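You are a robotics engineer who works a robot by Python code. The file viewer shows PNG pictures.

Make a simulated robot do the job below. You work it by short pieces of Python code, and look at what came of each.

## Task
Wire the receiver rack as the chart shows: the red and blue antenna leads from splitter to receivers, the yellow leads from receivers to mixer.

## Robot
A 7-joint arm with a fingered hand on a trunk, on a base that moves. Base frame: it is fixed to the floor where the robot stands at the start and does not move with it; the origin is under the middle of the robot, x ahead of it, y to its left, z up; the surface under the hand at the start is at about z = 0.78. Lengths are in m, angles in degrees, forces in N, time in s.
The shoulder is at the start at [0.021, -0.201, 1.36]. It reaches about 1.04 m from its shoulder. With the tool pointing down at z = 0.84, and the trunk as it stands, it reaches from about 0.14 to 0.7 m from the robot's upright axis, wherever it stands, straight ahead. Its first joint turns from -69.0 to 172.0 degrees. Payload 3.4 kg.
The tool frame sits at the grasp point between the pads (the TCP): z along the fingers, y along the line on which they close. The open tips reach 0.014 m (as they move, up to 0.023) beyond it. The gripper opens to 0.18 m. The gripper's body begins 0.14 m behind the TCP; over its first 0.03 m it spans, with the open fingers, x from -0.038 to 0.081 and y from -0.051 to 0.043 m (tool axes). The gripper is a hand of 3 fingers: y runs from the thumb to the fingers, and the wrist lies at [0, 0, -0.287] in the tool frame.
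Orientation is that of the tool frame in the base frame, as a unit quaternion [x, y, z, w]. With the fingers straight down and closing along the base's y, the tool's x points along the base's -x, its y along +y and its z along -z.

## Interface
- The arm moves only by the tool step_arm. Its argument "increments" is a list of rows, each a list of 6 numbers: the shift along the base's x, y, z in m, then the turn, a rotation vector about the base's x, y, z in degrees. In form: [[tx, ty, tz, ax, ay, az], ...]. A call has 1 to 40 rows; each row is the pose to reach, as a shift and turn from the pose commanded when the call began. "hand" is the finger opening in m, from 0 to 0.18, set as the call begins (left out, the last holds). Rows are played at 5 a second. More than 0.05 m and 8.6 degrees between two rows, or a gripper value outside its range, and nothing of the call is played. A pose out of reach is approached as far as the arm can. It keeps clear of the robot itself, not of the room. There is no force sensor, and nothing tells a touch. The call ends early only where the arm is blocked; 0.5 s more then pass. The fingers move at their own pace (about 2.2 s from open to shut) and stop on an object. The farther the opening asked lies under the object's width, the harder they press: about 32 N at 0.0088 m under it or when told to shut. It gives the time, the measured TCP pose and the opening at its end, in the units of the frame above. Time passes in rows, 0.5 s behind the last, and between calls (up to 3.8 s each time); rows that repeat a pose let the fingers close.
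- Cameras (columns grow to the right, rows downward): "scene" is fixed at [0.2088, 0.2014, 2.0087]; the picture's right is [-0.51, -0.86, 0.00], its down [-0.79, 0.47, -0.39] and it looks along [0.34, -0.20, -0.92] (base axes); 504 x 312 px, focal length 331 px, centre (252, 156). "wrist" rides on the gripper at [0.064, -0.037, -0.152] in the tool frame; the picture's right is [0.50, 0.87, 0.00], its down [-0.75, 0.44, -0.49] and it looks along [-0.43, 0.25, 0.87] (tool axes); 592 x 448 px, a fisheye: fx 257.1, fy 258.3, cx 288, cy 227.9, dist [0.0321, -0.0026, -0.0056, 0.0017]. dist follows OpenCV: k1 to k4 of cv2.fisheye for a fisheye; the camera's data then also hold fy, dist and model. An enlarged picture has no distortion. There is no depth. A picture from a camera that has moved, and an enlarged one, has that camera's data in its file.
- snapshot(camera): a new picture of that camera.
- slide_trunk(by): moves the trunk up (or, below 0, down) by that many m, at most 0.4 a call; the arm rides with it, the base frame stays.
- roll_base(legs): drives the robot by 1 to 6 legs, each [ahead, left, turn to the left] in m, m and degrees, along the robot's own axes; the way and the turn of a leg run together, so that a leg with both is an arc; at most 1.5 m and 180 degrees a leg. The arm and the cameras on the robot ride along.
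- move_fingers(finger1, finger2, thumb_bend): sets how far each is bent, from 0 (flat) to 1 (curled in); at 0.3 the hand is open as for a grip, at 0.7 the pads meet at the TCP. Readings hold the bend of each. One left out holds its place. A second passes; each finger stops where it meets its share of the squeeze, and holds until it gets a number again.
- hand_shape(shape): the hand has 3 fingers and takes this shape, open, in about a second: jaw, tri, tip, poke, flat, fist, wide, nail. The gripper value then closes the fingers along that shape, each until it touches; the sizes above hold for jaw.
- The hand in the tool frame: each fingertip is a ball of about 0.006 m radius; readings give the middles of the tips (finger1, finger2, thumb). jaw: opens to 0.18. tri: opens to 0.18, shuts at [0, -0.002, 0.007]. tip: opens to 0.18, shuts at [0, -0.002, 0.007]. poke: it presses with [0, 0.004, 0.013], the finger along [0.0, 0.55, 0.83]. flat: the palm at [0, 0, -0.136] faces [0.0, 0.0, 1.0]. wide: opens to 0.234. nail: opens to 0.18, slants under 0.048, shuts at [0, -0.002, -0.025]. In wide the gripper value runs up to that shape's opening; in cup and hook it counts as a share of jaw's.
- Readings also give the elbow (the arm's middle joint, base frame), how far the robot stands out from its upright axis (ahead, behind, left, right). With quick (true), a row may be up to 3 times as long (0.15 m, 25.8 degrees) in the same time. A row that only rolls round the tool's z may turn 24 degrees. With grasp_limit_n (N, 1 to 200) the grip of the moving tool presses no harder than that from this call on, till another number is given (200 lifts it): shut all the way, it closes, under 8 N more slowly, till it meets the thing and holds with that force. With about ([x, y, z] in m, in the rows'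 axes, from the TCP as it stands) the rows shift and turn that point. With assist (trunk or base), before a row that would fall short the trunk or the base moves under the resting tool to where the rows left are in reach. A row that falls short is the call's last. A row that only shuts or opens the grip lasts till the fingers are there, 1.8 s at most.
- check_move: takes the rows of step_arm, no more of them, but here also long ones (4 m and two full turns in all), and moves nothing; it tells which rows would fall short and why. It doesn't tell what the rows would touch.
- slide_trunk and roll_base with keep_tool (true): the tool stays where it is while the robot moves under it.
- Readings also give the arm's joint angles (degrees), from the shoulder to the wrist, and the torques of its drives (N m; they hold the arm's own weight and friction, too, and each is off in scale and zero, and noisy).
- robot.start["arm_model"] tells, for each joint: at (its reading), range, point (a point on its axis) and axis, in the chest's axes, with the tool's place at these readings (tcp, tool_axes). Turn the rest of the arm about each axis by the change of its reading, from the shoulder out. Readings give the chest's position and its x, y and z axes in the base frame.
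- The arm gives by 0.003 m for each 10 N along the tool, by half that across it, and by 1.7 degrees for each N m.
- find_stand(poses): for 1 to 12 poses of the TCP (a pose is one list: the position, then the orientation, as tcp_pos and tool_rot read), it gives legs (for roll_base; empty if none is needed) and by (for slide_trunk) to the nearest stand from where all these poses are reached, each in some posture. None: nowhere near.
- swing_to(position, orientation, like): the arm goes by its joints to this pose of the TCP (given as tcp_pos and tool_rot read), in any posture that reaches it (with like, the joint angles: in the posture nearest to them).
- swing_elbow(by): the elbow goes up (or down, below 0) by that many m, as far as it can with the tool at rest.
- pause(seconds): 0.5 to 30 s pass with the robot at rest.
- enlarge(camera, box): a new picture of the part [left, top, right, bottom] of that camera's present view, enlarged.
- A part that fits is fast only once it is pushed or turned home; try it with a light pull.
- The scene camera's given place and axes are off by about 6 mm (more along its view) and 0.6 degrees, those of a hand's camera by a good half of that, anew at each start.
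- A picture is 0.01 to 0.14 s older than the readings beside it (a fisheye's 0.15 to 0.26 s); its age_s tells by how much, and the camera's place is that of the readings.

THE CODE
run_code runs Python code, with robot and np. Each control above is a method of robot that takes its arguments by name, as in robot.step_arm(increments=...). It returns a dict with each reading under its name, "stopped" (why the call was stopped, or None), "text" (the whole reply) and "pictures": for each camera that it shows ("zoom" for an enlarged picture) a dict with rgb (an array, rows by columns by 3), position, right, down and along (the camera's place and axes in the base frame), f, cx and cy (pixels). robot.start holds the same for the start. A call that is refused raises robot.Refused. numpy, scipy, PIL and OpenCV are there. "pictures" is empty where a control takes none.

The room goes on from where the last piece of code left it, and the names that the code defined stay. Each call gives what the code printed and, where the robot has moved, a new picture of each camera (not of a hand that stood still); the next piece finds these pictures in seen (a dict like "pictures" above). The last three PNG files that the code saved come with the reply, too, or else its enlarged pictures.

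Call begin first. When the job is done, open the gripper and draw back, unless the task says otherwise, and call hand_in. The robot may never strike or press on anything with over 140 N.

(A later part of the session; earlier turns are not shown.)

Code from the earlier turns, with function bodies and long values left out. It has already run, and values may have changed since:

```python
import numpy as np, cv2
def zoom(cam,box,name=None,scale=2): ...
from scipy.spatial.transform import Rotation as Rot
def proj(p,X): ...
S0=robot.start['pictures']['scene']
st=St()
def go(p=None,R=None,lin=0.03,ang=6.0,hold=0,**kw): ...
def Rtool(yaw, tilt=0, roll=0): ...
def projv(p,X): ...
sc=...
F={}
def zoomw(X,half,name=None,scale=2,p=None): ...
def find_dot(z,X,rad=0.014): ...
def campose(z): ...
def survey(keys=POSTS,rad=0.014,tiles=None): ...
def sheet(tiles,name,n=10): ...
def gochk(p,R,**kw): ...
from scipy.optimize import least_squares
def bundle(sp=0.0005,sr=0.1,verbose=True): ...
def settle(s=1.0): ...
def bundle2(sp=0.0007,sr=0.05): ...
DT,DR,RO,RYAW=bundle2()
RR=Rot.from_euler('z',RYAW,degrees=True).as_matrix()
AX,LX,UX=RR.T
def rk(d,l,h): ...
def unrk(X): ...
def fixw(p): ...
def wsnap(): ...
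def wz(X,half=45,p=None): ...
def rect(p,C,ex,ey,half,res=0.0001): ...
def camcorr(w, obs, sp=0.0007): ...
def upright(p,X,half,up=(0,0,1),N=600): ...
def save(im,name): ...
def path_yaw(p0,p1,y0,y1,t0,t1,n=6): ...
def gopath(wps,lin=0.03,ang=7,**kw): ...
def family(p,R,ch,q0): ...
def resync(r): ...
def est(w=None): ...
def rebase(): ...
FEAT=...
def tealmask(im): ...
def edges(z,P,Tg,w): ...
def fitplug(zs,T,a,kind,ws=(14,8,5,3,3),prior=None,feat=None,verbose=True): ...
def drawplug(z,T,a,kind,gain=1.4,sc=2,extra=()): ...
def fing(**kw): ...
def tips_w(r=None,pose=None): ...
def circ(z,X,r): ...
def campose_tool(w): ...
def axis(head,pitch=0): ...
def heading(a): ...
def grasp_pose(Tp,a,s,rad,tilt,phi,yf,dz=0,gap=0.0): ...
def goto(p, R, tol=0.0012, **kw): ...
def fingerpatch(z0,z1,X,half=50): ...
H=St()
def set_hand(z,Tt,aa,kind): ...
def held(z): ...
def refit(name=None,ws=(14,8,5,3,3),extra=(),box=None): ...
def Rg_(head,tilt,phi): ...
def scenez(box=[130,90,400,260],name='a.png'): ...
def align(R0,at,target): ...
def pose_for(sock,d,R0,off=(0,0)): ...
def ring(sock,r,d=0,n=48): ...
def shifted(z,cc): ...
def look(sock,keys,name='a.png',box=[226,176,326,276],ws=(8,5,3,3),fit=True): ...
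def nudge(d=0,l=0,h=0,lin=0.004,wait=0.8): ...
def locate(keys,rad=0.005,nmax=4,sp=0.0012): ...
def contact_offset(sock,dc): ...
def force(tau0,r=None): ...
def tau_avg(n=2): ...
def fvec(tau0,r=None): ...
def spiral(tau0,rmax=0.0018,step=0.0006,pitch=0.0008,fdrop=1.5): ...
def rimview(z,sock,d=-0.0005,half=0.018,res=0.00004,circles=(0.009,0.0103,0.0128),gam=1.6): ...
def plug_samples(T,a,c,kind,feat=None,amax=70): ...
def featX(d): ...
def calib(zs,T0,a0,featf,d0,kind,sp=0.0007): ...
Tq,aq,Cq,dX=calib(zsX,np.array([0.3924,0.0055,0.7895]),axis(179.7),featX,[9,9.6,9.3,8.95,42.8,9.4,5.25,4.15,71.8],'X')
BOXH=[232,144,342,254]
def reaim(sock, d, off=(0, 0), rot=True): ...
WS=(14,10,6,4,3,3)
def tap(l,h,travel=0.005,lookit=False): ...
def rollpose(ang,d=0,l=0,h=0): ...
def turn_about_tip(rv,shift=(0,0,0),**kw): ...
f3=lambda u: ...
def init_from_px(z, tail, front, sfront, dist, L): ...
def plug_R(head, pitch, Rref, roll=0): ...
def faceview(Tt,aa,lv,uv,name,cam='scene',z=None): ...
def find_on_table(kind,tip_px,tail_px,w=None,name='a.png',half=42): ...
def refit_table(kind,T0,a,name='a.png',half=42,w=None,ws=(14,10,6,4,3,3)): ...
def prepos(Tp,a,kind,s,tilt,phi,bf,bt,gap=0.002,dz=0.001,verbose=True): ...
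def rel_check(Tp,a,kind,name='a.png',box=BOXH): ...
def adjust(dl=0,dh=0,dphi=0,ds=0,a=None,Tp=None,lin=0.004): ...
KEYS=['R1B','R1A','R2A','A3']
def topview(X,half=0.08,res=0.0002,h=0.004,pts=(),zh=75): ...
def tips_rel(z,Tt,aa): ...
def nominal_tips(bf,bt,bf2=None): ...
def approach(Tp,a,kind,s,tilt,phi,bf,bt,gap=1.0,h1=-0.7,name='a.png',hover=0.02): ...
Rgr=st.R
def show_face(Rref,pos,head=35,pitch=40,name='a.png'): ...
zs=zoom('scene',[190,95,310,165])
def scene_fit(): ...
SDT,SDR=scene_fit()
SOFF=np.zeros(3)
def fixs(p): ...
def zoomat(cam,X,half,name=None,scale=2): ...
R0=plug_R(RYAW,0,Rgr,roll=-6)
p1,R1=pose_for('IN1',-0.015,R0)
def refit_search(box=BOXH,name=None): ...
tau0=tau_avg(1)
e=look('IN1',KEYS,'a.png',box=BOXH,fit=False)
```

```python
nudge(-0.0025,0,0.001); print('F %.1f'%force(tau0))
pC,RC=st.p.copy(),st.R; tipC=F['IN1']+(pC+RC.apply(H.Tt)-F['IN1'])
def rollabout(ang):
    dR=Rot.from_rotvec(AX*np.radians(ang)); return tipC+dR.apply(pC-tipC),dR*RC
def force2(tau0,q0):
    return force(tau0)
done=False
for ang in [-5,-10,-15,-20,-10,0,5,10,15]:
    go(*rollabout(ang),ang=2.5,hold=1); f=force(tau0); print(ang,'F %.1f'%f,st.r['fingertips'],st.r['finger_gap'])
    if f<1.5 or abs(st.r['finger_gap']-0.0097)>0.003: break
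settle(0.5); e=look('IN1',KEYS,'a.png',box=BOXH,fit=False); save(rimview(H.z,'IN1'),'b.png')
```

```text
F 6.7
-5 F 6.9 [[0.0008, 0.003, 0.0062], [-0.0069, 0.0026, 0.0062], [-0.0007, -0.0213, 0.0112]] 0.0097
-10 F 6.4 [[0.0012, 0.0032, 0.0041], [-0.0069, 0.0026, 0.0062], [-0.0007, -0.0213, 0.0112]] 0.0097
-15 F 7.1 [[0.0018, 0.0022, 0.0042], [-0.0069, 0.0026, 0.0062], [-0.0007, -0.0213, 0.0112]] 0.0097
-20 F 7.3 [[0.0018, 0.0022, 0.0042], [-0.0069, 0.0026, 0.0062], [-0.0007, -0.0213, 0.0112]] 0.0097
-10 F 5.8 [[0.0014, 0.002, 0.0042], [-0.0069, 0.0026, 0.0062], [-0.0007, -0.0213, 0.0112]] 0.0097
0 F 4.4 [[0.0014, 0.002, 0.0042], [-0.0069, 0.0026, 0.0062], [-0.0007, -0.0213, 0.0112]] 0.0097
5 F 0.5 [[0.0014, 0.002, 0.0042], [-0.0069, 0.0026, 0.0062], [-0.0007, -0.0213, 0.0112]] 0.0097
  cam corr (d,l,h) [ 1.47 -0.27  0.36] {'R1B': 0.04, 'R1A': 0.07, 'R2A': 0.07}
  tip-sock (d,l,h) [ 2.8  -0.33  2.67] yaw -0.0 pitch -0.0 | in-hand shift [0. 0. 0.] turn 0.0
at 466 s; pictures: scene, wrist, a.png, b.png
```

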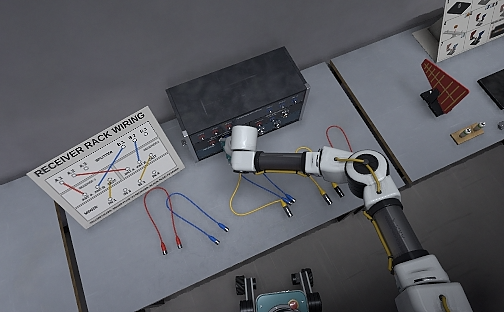

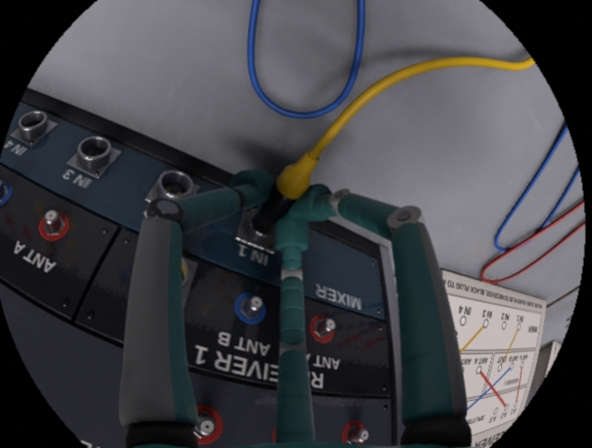

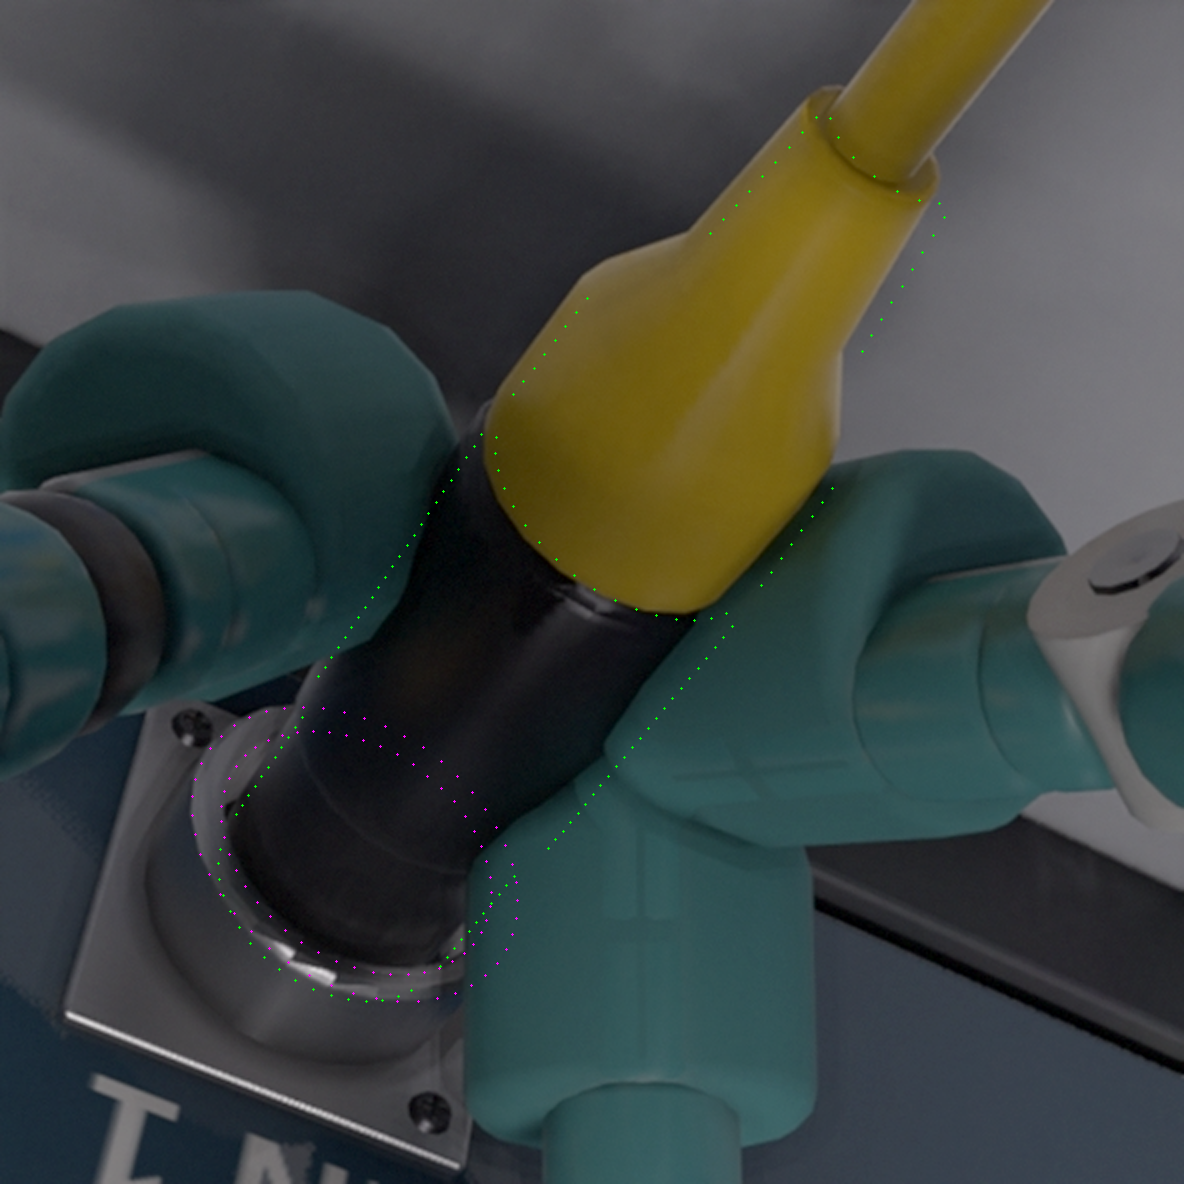

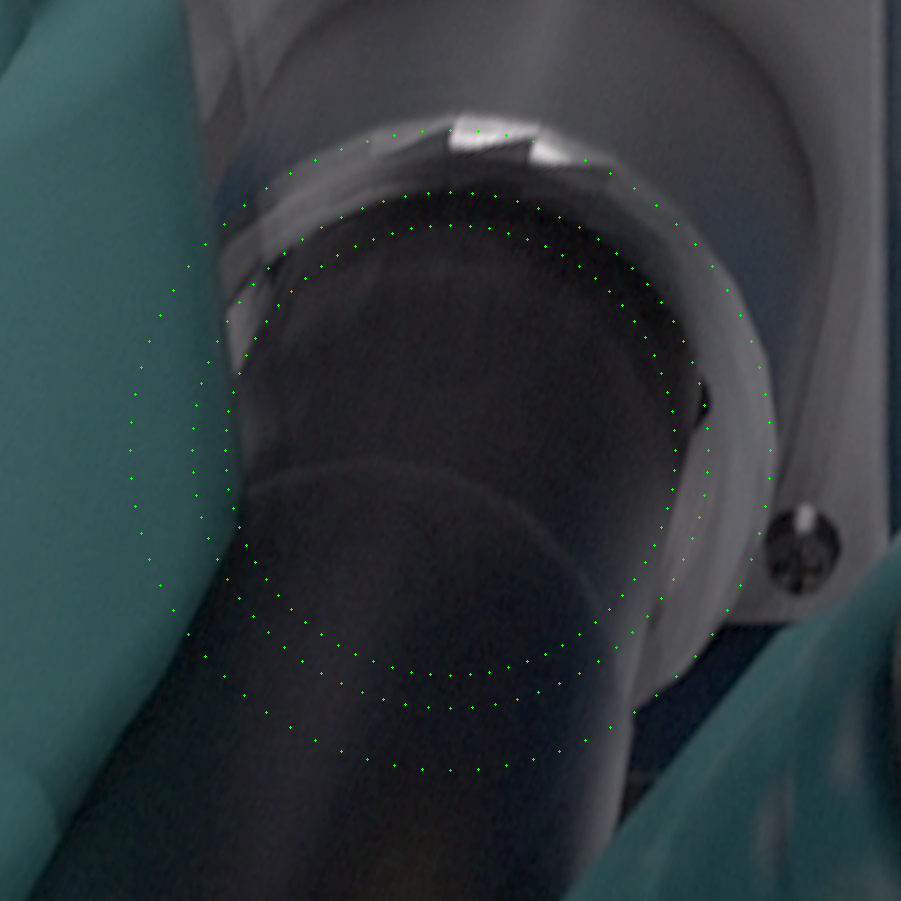

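```python
FEAT['Xin']=[f for i,f in enumerate(FEAT['X']) if i not in (0,3)]+[('line',9,13,dX[0],dX[0])]
def look_in(sock,keys,name='a.png',ws=(14,10,6,4,3,3)):
    k=H.kind; H.kind=k+'in' if not k.endswith('in') else k
    cc=locate(keys); z=shifted(fixw(zoom('wrist',BOXH)),cc); T0,a0=held(z); v=(T0-z['position'])/np.linalg.norm(T0-z['position'])
    Tt,aa=fitplug([z],T0,a0,H.kind,ws=ws,verbose=False,prior=lambda T,a:[(T-T0)@v*1000*1.0]); set_hand(z,Tt,aa,k)
    e=unrk(Tt)-unrk(F[sock]); al=RR.T@aa
    print('  tip-sock (d,l,h)',(e*1000).round(2),'yaw %.1f pitch %.1f'%(np.degrees(al[1]),np.degrees(al[2])),'in-hand shift',(RR.T@(Tt-T0)*1000).round(2))
    if name: save(drawplug(z,Tt,aa,k+'in'),name)
    H.e=e; H.al=al; H.z=z; return e
e=look_in('IN1',KEYS,'b.png')
tau0=np.array(st.r['joint torques'])
for i in range(4):
    nudge(0.003,0,0,lin=0.003,wait=0.5); f=force(tau0); print(i,'F %.1f'%f,fvec(tau0).round(1),st.r['fingertips'])
    e=look_in('IN1',KEYS,'a.png')
    if f>8: break
```

```text
cam corr (d,l,h) [ 1.47 -0.27  0.36] {'R1B': 0.04, 'R1A': 0.07, 'R2A': 0.07}
  tip-sock (d,l,h) [ 2.36 -0.66  1.62] yaw 0.9 pitch -1.7 in-hand shift [-0.44 -0.33 -1.05]
0 F -0.1 [ 0.  -0.1 -0.1] [[0.0014, 0.002, 0.0042], [-0.0069, 0.0026, 0.0062], [-0.0007, -0.0213, 0.0112]]
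  cam corr (d,l,h) [-0.35  0.34  0.83] {'R1B': 0.03, 'R1A': 0.04, 'R2A': 0.04}
  tip-sock (d,l,h) [ 5.05 -0.55  1.59] yaw 0.5 pitch -1.0 in-hand shift [ 0.   -0.21  0.35]
1 F 0.6 [0.4 0.4 0.2] [[0.0014, 0.002, 0.0042], [-0.0069, 0.0026, 0.0062], [-0.0007, -0.0213, 0.0112]]
  cam corr (d,l,h) [0.44 0.37 0.99] {'R1B': 0.01, 'R1A': 0.01, 'R2A': 0.01}
  tip-sock (d,l,h) [ 7.52 -0.51  1.6 ] yaw -0.1 pitch 0.0 in-hand shift [-0.1  -0.26  0.56]
2 F 6.2 [ 8.1  0.6 -3.1] [[0.0014, 0.002, 0.0042], [-0.0069, 0.0026, 0.0062], [-0.0007, -0.0213, 0.0112]]
  cam corr (d,l,h) [-0.25 -0.43  0.81] {'R1B': 0.02, 'R1A': 0.09, 'R2A': 0.1}
  tip-sock (d,l,h) [ 7.33 -0.65  1.65] yaw -0.2 pitch 0.6 in-hand shift [-0.77 -0.14  0.47]
3 F 9.6 [11.9  0.4 -3.7] [[0.001, 0.0028, 0.0037], [-0.0069, 0.0026, 0.0062], [-0.0007, -0.0213, 0.0112]]
  cam corr (d,l,h) [ 1.1  -1.61 -0.08] {'R1B': 0.04, 'R1A': 0.14, 'R2A': 0.17}
  tip-sock (d,l,h) [ 7.39 -0.52  1.72] yaw -0.2 pitch 0.7 in-hand shift [-0.54  0.16  0.03]
at 470 s; pictures: scene, wrist, b.png, a.png
```

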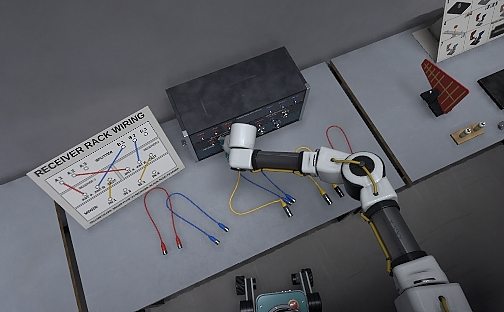

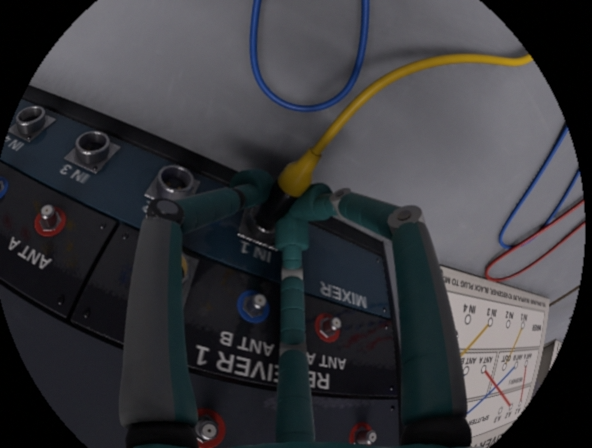

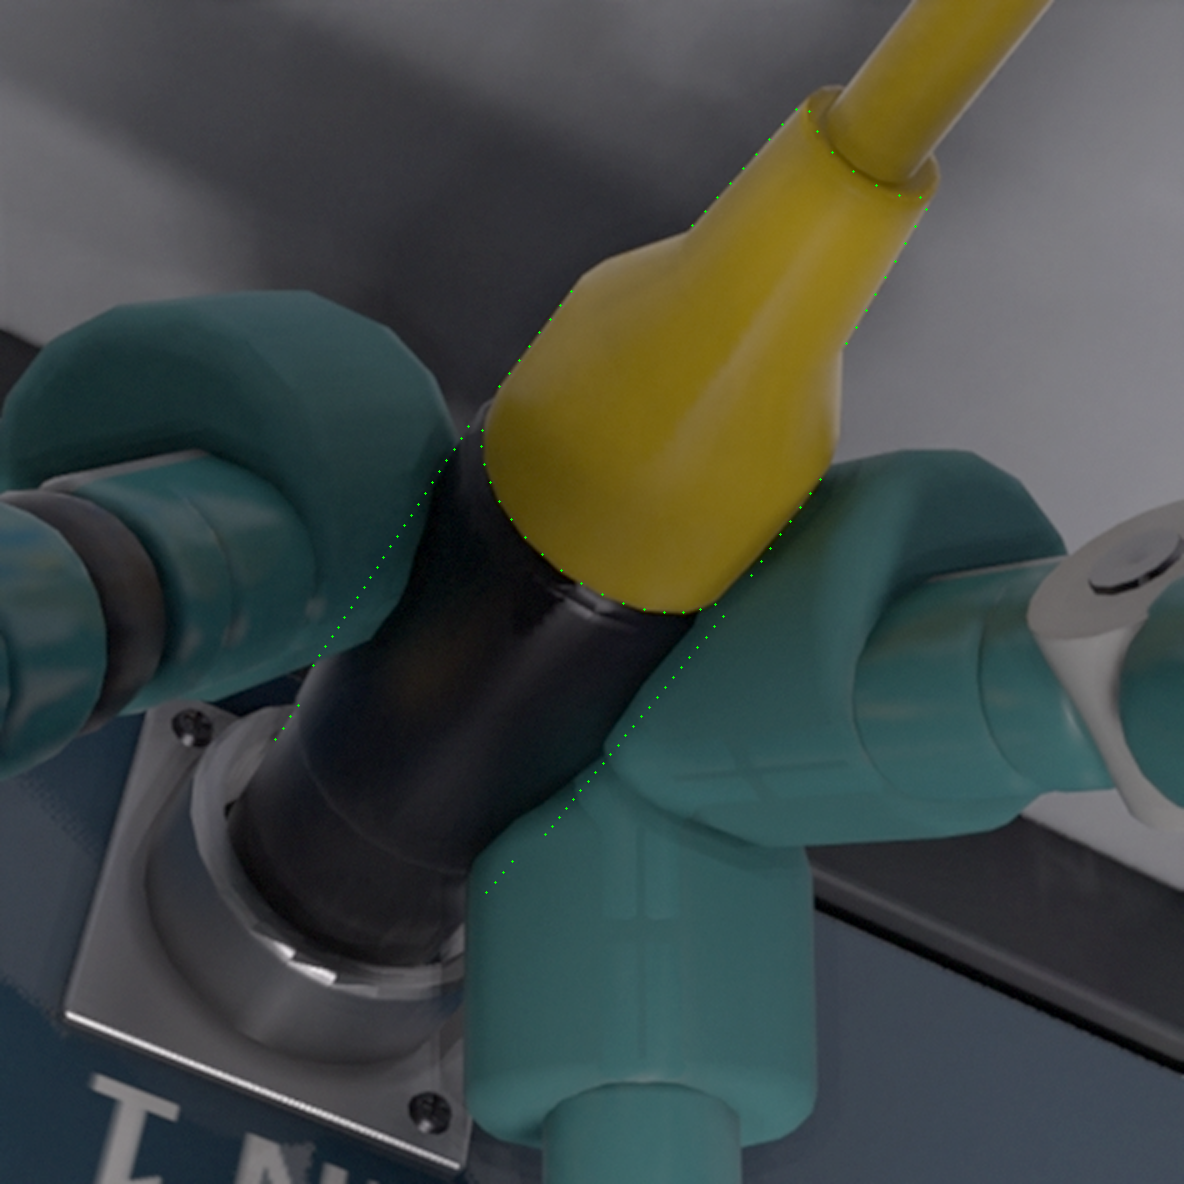

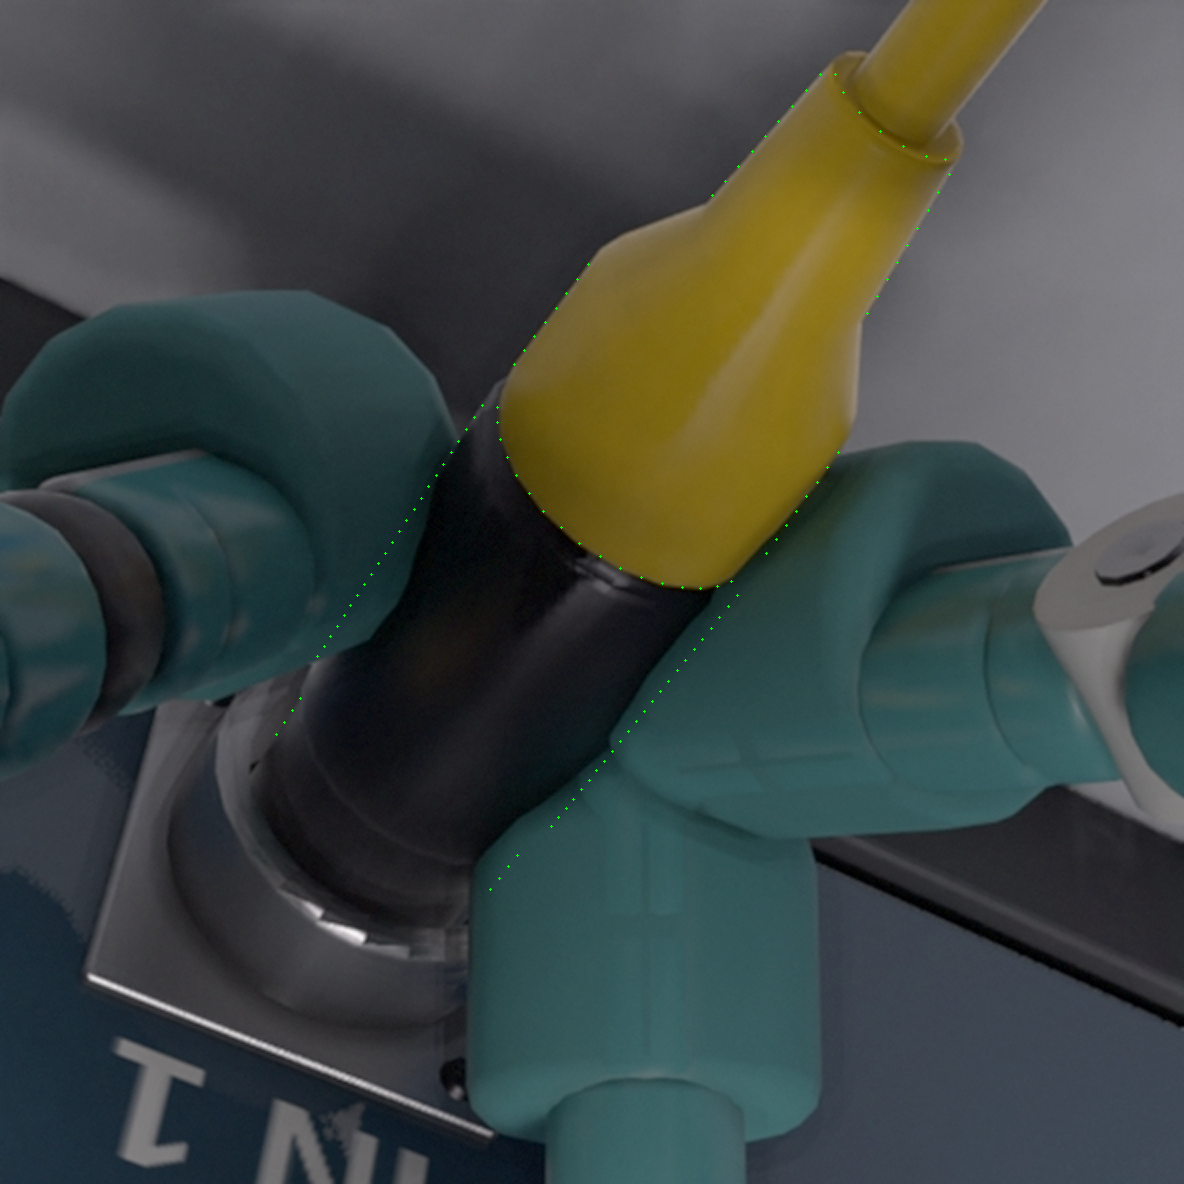

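```python
for i in range(2):
    nudge(0.0025,0,0.0007,lin=0.003,wait=0.5); f=force(tau0); print(i,'F %.1f'%f,fvec(tau0).round(1),st.r['fingertips'])
    e=look_in('IN1',KEYS,'b.png')
    if f>14: break
n=0
while force(tau0)>3 and n<5:
    nudge(-0.0025,0,-0.0003,lin=0.003,wait=0.5); n+=1; print('F %.1f'%force(tau0),fvec(tau0).round(1))
e=look_in('IN1',KEYS,None)
for i in range(3):
    nudge(-0.0015,0,0,lin=0.003,wait=0.5); f=force(tau0); print('pull F %.1f'%f,fvec(tau0).round(1))
    e=look_in('IN1',KEYS,'a.png')
    if f<-2.5: break
```

```text
0 F 13.5 [15.9  0.5 -4. ] [[0.001, 0.0028, 0.0037], [-0.0059, 0.0028, 0.0059], [-0.0007, -0.0213, 0.0112]]
  cam corr (d,l,h) [1.49 0.37 1.66] {'R1B': 0.06, 'R1A': 0.13, 'R2A': 0.15}
  tip-sock (d,l,h) [ 7.26 -0.66  1.54] yaw -0.2 pitch 0.4 in-hand shift [-1.04 -0.04 -0.04]
1 F 16.0 [18.1  0.7 -3.5] [[0.0027, 0.0025, 0.0052], [-0.0047, 0.0027, 0.0053], [-0.0007, -0.0213, 0.0112]]
  cam corr (d,l,h) [1.01 0.66 0.63] {'R1B': 0.02, 'R1A': 0.1, 'R2A': 0.1}
  tip-sock (d,l,h) [ 8.32 -0.03  0.42] yaw 0.8 pitch -1.5 in-hand shift [-1.42  0.47 -1.44]
F 11.0 [12.5  0.6 -2.6]
F 6.8 [ 7.5  0.3 -1.2]
F 4.0 [ 4.3  0.3 -0.5]
F 1.0 [ 0.3 -0.7  1.4]
  cam corr (d,l,h) [1.09 0.99 0.32] {'R1B': 0.01, 'R1A': 0.0, 'R2A': 0.03}
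  tip-sock (d,l,h) [ 7.25 -0.7   1.7 ] yaw -0.3 pitch 0.6 in-hand shift [ 1.16 -0.55  1.04]
pull F -2.6 [-3.6 -1.9  2.2]
  cam corr (d,l,h) [ 0.25  0.53 -0.76] {'R1B': 0.02, 'R1A': 0.02, 'R2A': 0.01}
  tip-sock (d,l,h) [ 7.16 -0.69  1.71] yaw -0.2 pitch 0.5 in-hand shift [ 0.62  0.31 -0.06]
at 478 s; pictures: scene, wrist, b.png, a.png
```

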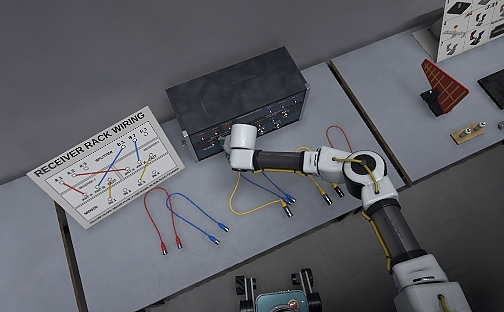

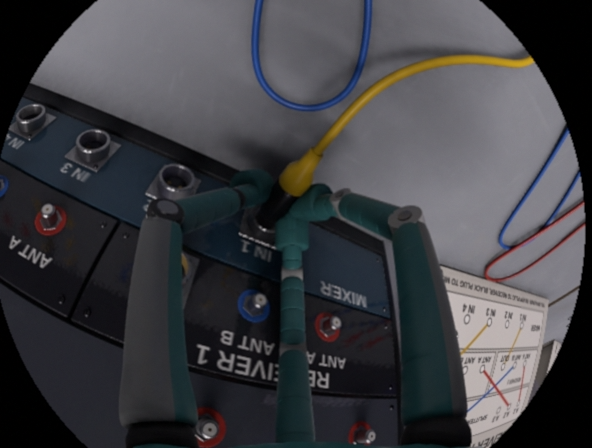

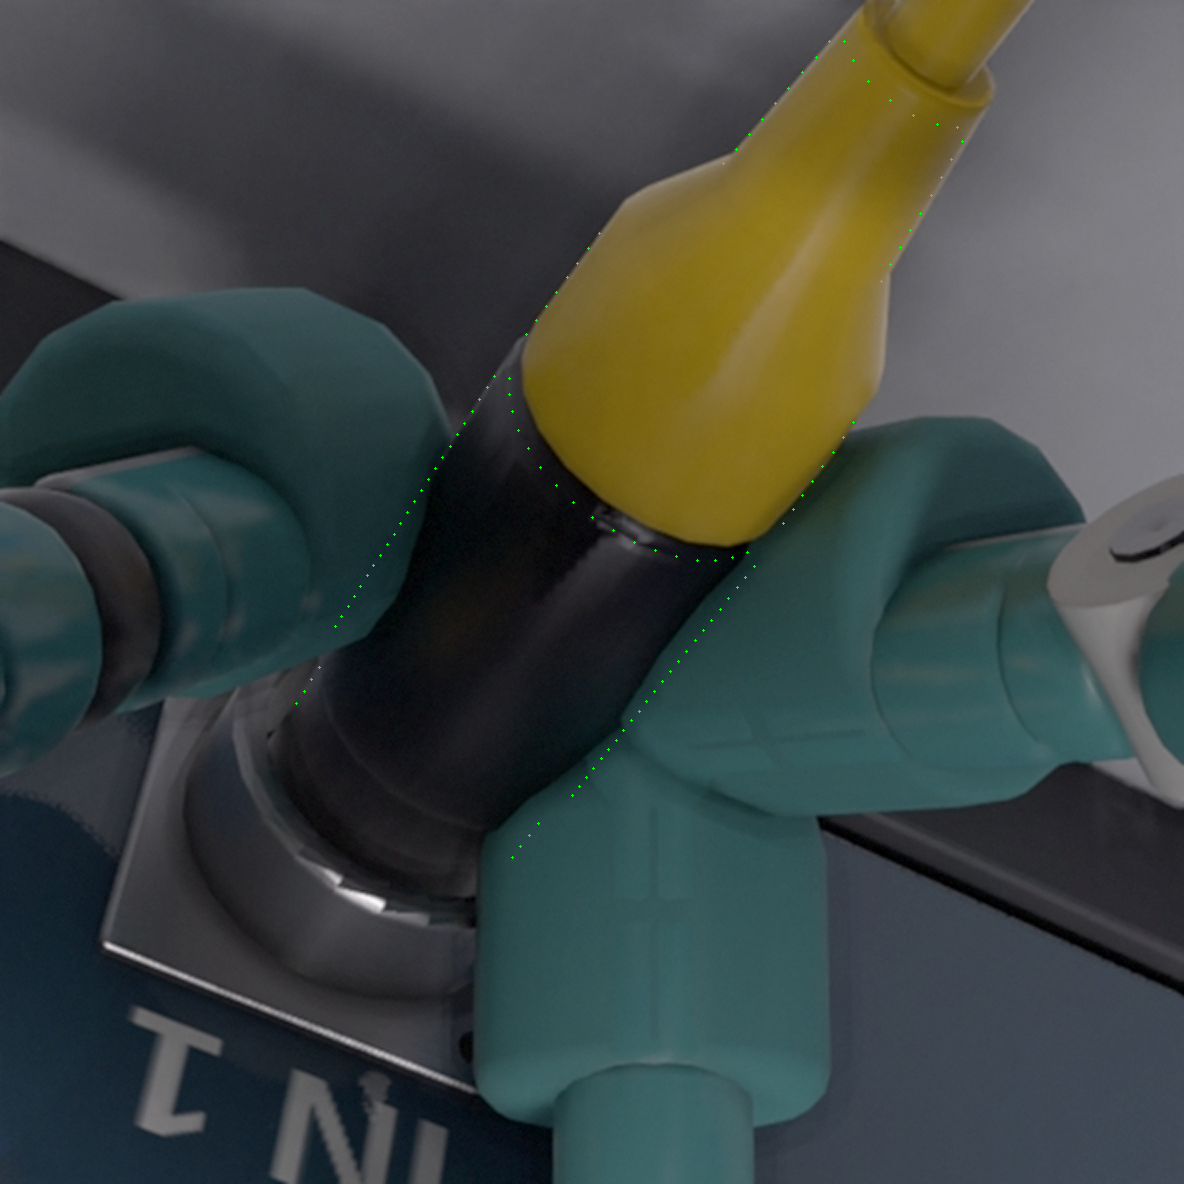

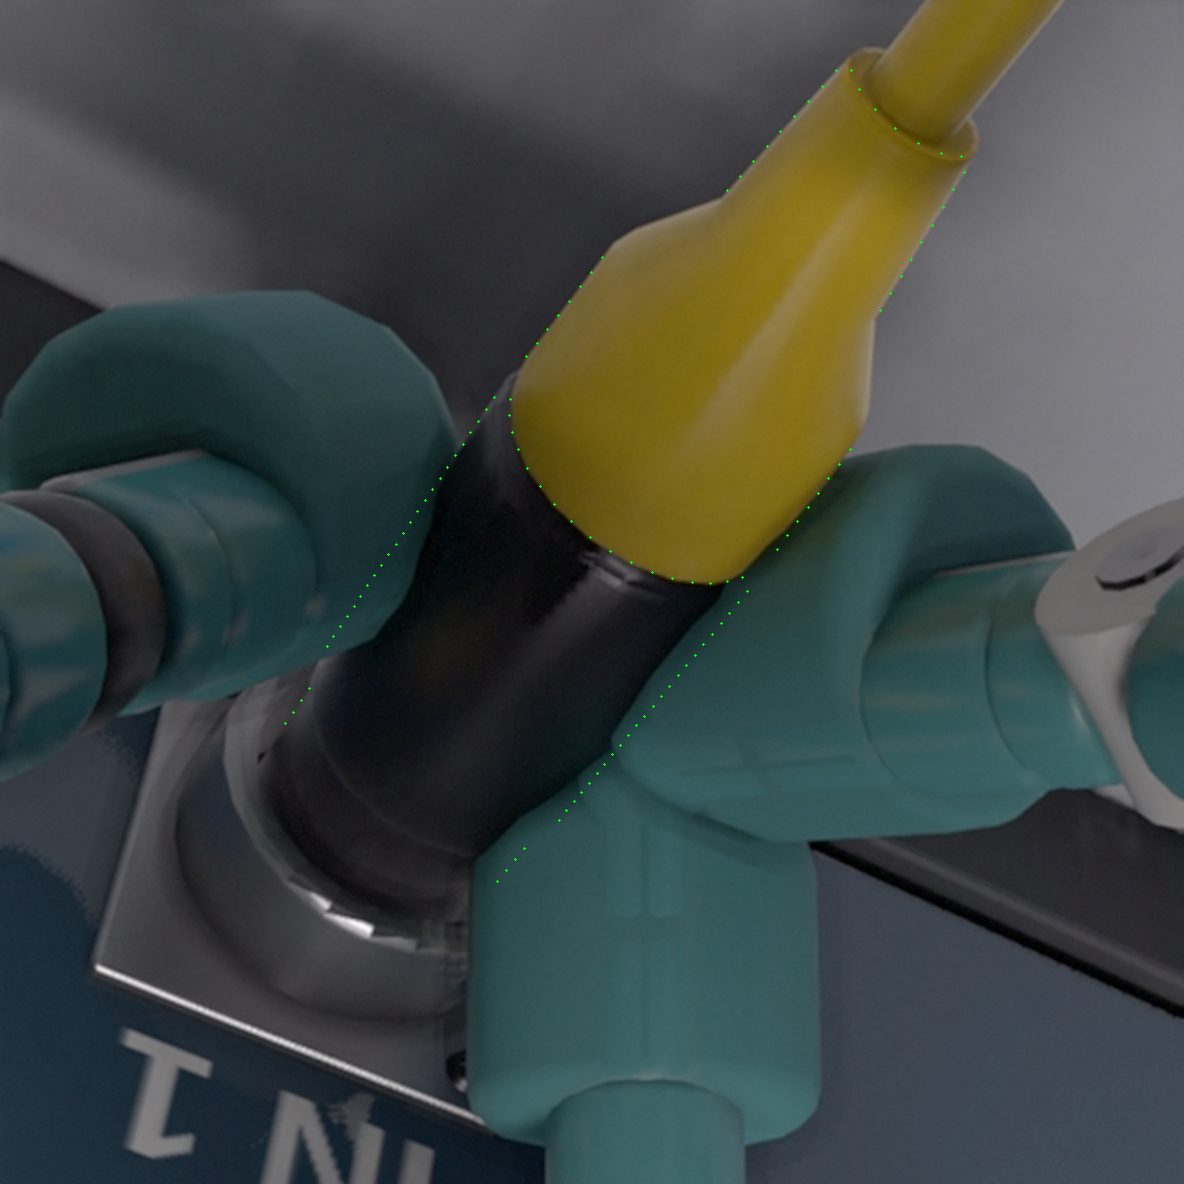

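```python
nudge(-0.001,0.001,-0.0007,lin=0.003,wait=0.5); print('pull F %.1f'%force(tau0),fvec(tau0).round(1)); e=look_in('IN1',KEYS,None)
nudge(0.0025,0,0,wait=0.5); print('F %.1f'%force(tau0),fvec(tau0).round(1))
fing(finger1=0.65,finger2=0.66,thumb_bend=0.57); settle(0.5)
e=look_in('IN1',KEYS,'b.png',ws=(20,)+WS)
go(st.p-AX*0.012+LX*0.001+[0,0,0.012],lin=0.006); go(st.p-AX*0.03+[0,0,0.04],lin=0.015); settle()
cc=locate(KEYS); z=shifted(wz(F['IN1']-AX*0.025,50),cc)
Tt,aa=fitplug([z],F['IN1']+AX*0.0085,AX,'Xin',ws=(20,)+WS); print((unrk(Tt)-unrk(F['IN1']))*1000); save(drawplug(z,Tt,aa,'Xin'),'a.png')
```

```text
pull F -4.5 [-5.1 -1.1  1.3]
  cam corr (d,l,h) [ 1.08 -0.11  0.24] {'R1B': 0.03, 'R1A': 0.04, 'R2A': 0.02}
  tip-sock (d,l,h) [ 7.21 -0.66  1.75] yaw -0.2 pitch 0.7 in-hand shift [ 0.34 -0.17  0.13]
F -0.5 [-0.9  0.1  0.6]
bend [0.66, 0.66, 0.55] gap 0.0411 tips [[14.1, 9.4, 6.3], [-14.0, 8.0, 7.8], [1.3, -44.5, 8.7]]
  cam corr (d,l,h) [0.11 0.85 0.5 ] {'R1B': 0.06, 'R1A': 0.16, 'R2A': 0.21}
  tip-sock (d,l,h) [ 7.29 -0.83  1.86] yaw -0.3 pitch 0.9 in-hand shift [ 0.65 -0.71 -0.27]
  cam corr (d,l,h) [1.1  0.22 2.85] {'R1B': 0.07, 'R1A': 0.09, 'R2A': 0.09, 'A3': 0.01}
fit tip [0.7272 0.0049 0.8268] head -6.7 pitch 1.6 n 106 med 0.3 sd [0.44 0.11 0.4  0.09 0.33]
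[ 7.5677 -0.5109  2.1097]
at 485 s; pictures: scene, wrist, b.png, a.png
```

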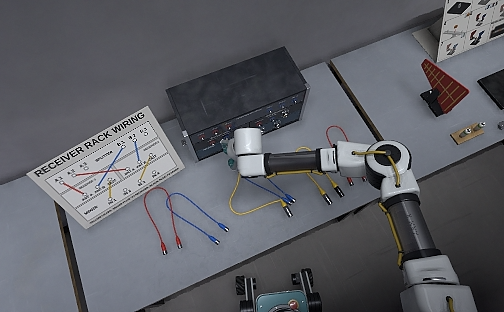

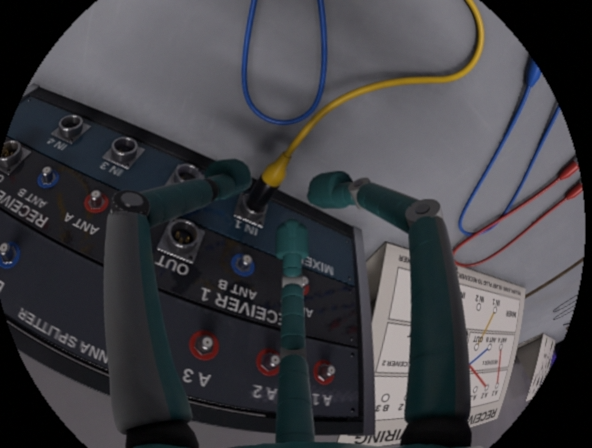

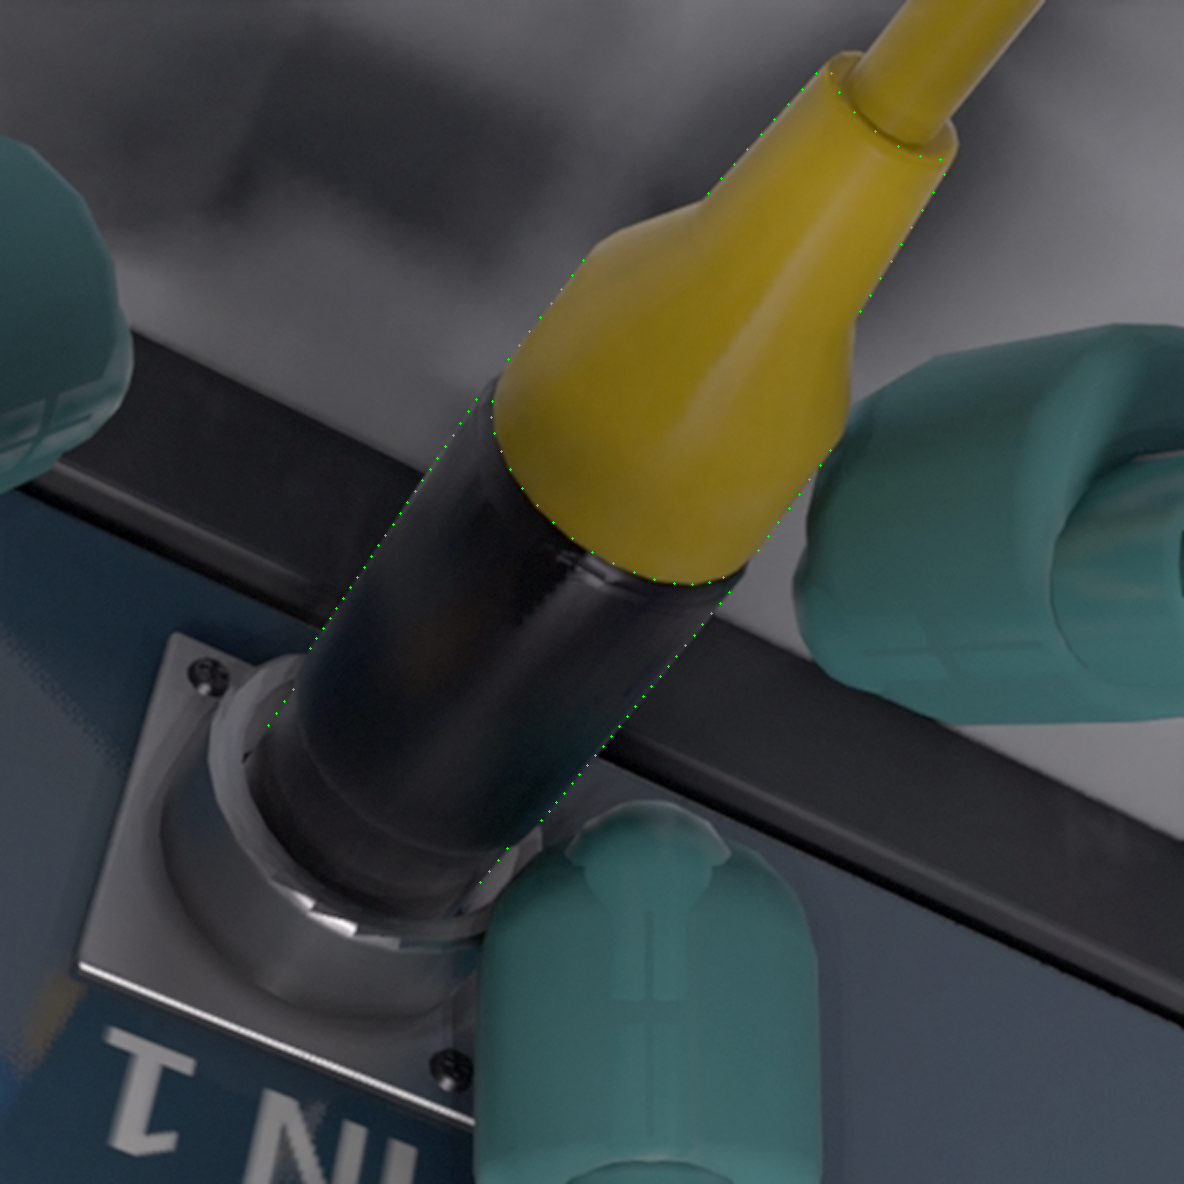

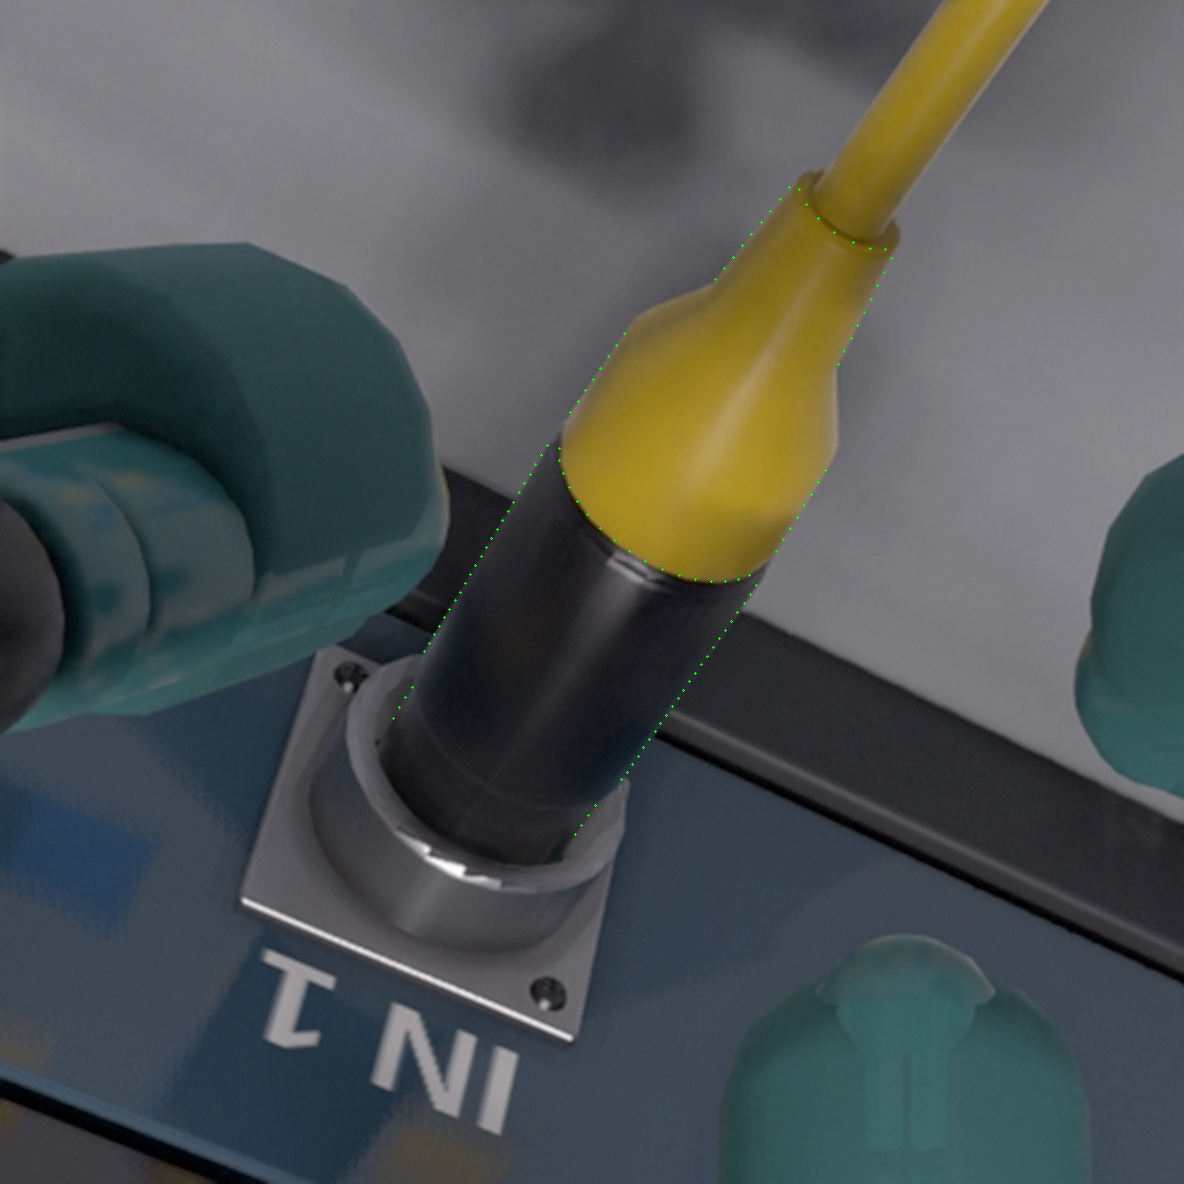

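```python
cal=[z]
ALLP=['R1B','R1A','R2A','A3','A2','A1','R2B','B1']
for p,R in [([0.62,0.02,0.885],Rtool(-8,40,0)),([0.635,-0.04,0.89],Rtool(45,35,30)),([0.635,0.07,0.89],Rtool(-50,35,-60)),([0.62,0.0,0.90],Rtool(-8,30,-130))]:
    r=gochk(p,R,hand=0.1)
    if r is None: continue
    settle(1.2); cc=locate(ALLP); cal.append(shifted(wz(F['IN1']-AX*0.028,48),cc))
def featXin(d): return [f for i,f in enumerate(featX(d)) if i not in (0,3)]+[('line',10,13,d[0],d[0],4)]
Tq,aq,Cq,dX2=calib(cal,F['IN1']+AX*0.0085,AX,featXin,dX,'X',sp=0.0002)
print((unrk(Tq)-unrk(F['IN1']))*1000,np.degrees(RR.T@aq)); FEAT['tmp']=featXin(dX2)
sheet([drawplug(z,Tq-c,aq,'tmp',sc=1) for z,c in zip(cal,Cq)],'a.png',3)
```

```text
cam corr (d,l,h) [-0.    1.03 -1.36] {'R1B': 0.06, 'R1A': 0.08, 'A3': 0.06, 'A2': 0.1}
  cam corr (d,l,h) [ 1.12 -0.48  0.84] {'R1B': 0.05, 'A3': 0.02, 'R2B': 0.07}
  cam corr (d,l,h) [2.25 1.28 0.77] {'R1B': 0.02, 'R1A': 0.02, 'R2A': 0.03, 'A2': 0.01}
  cam corr (d,l,h) [1.36 0.24 0.81] {'R1B': 0.02, 'R1A': 0.04, 'R2A': 0.03, 'A3': 0.04}
T [0.7249 0.0057 0.8244] head -6.423139970899335 pitch -0.16983934258506017 
cam [[-0.015   0.1126 -0.0049]
 [ 0.1987 -0.1102 -0.0451]
 [-0.1073  0.0034 -0.0587]
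 [-0.0143  0.0236 -0.0761]
 [-0.0621 -0.0293  0.1848]] 
dims [ 9.7281  9.6808  9.3467  8.784  40.4331  9.2496  5.0253  3.9068 69.4622] sd [0.06 0.02 0.08 0.08 0.97 0.08 0.12 0.11 1.02]
[ 5.1768  0.0718 -0.234 ] [57.2954  0.1151 -0.1698]
at 501 s; pictures: scene, wrist, a.png
```

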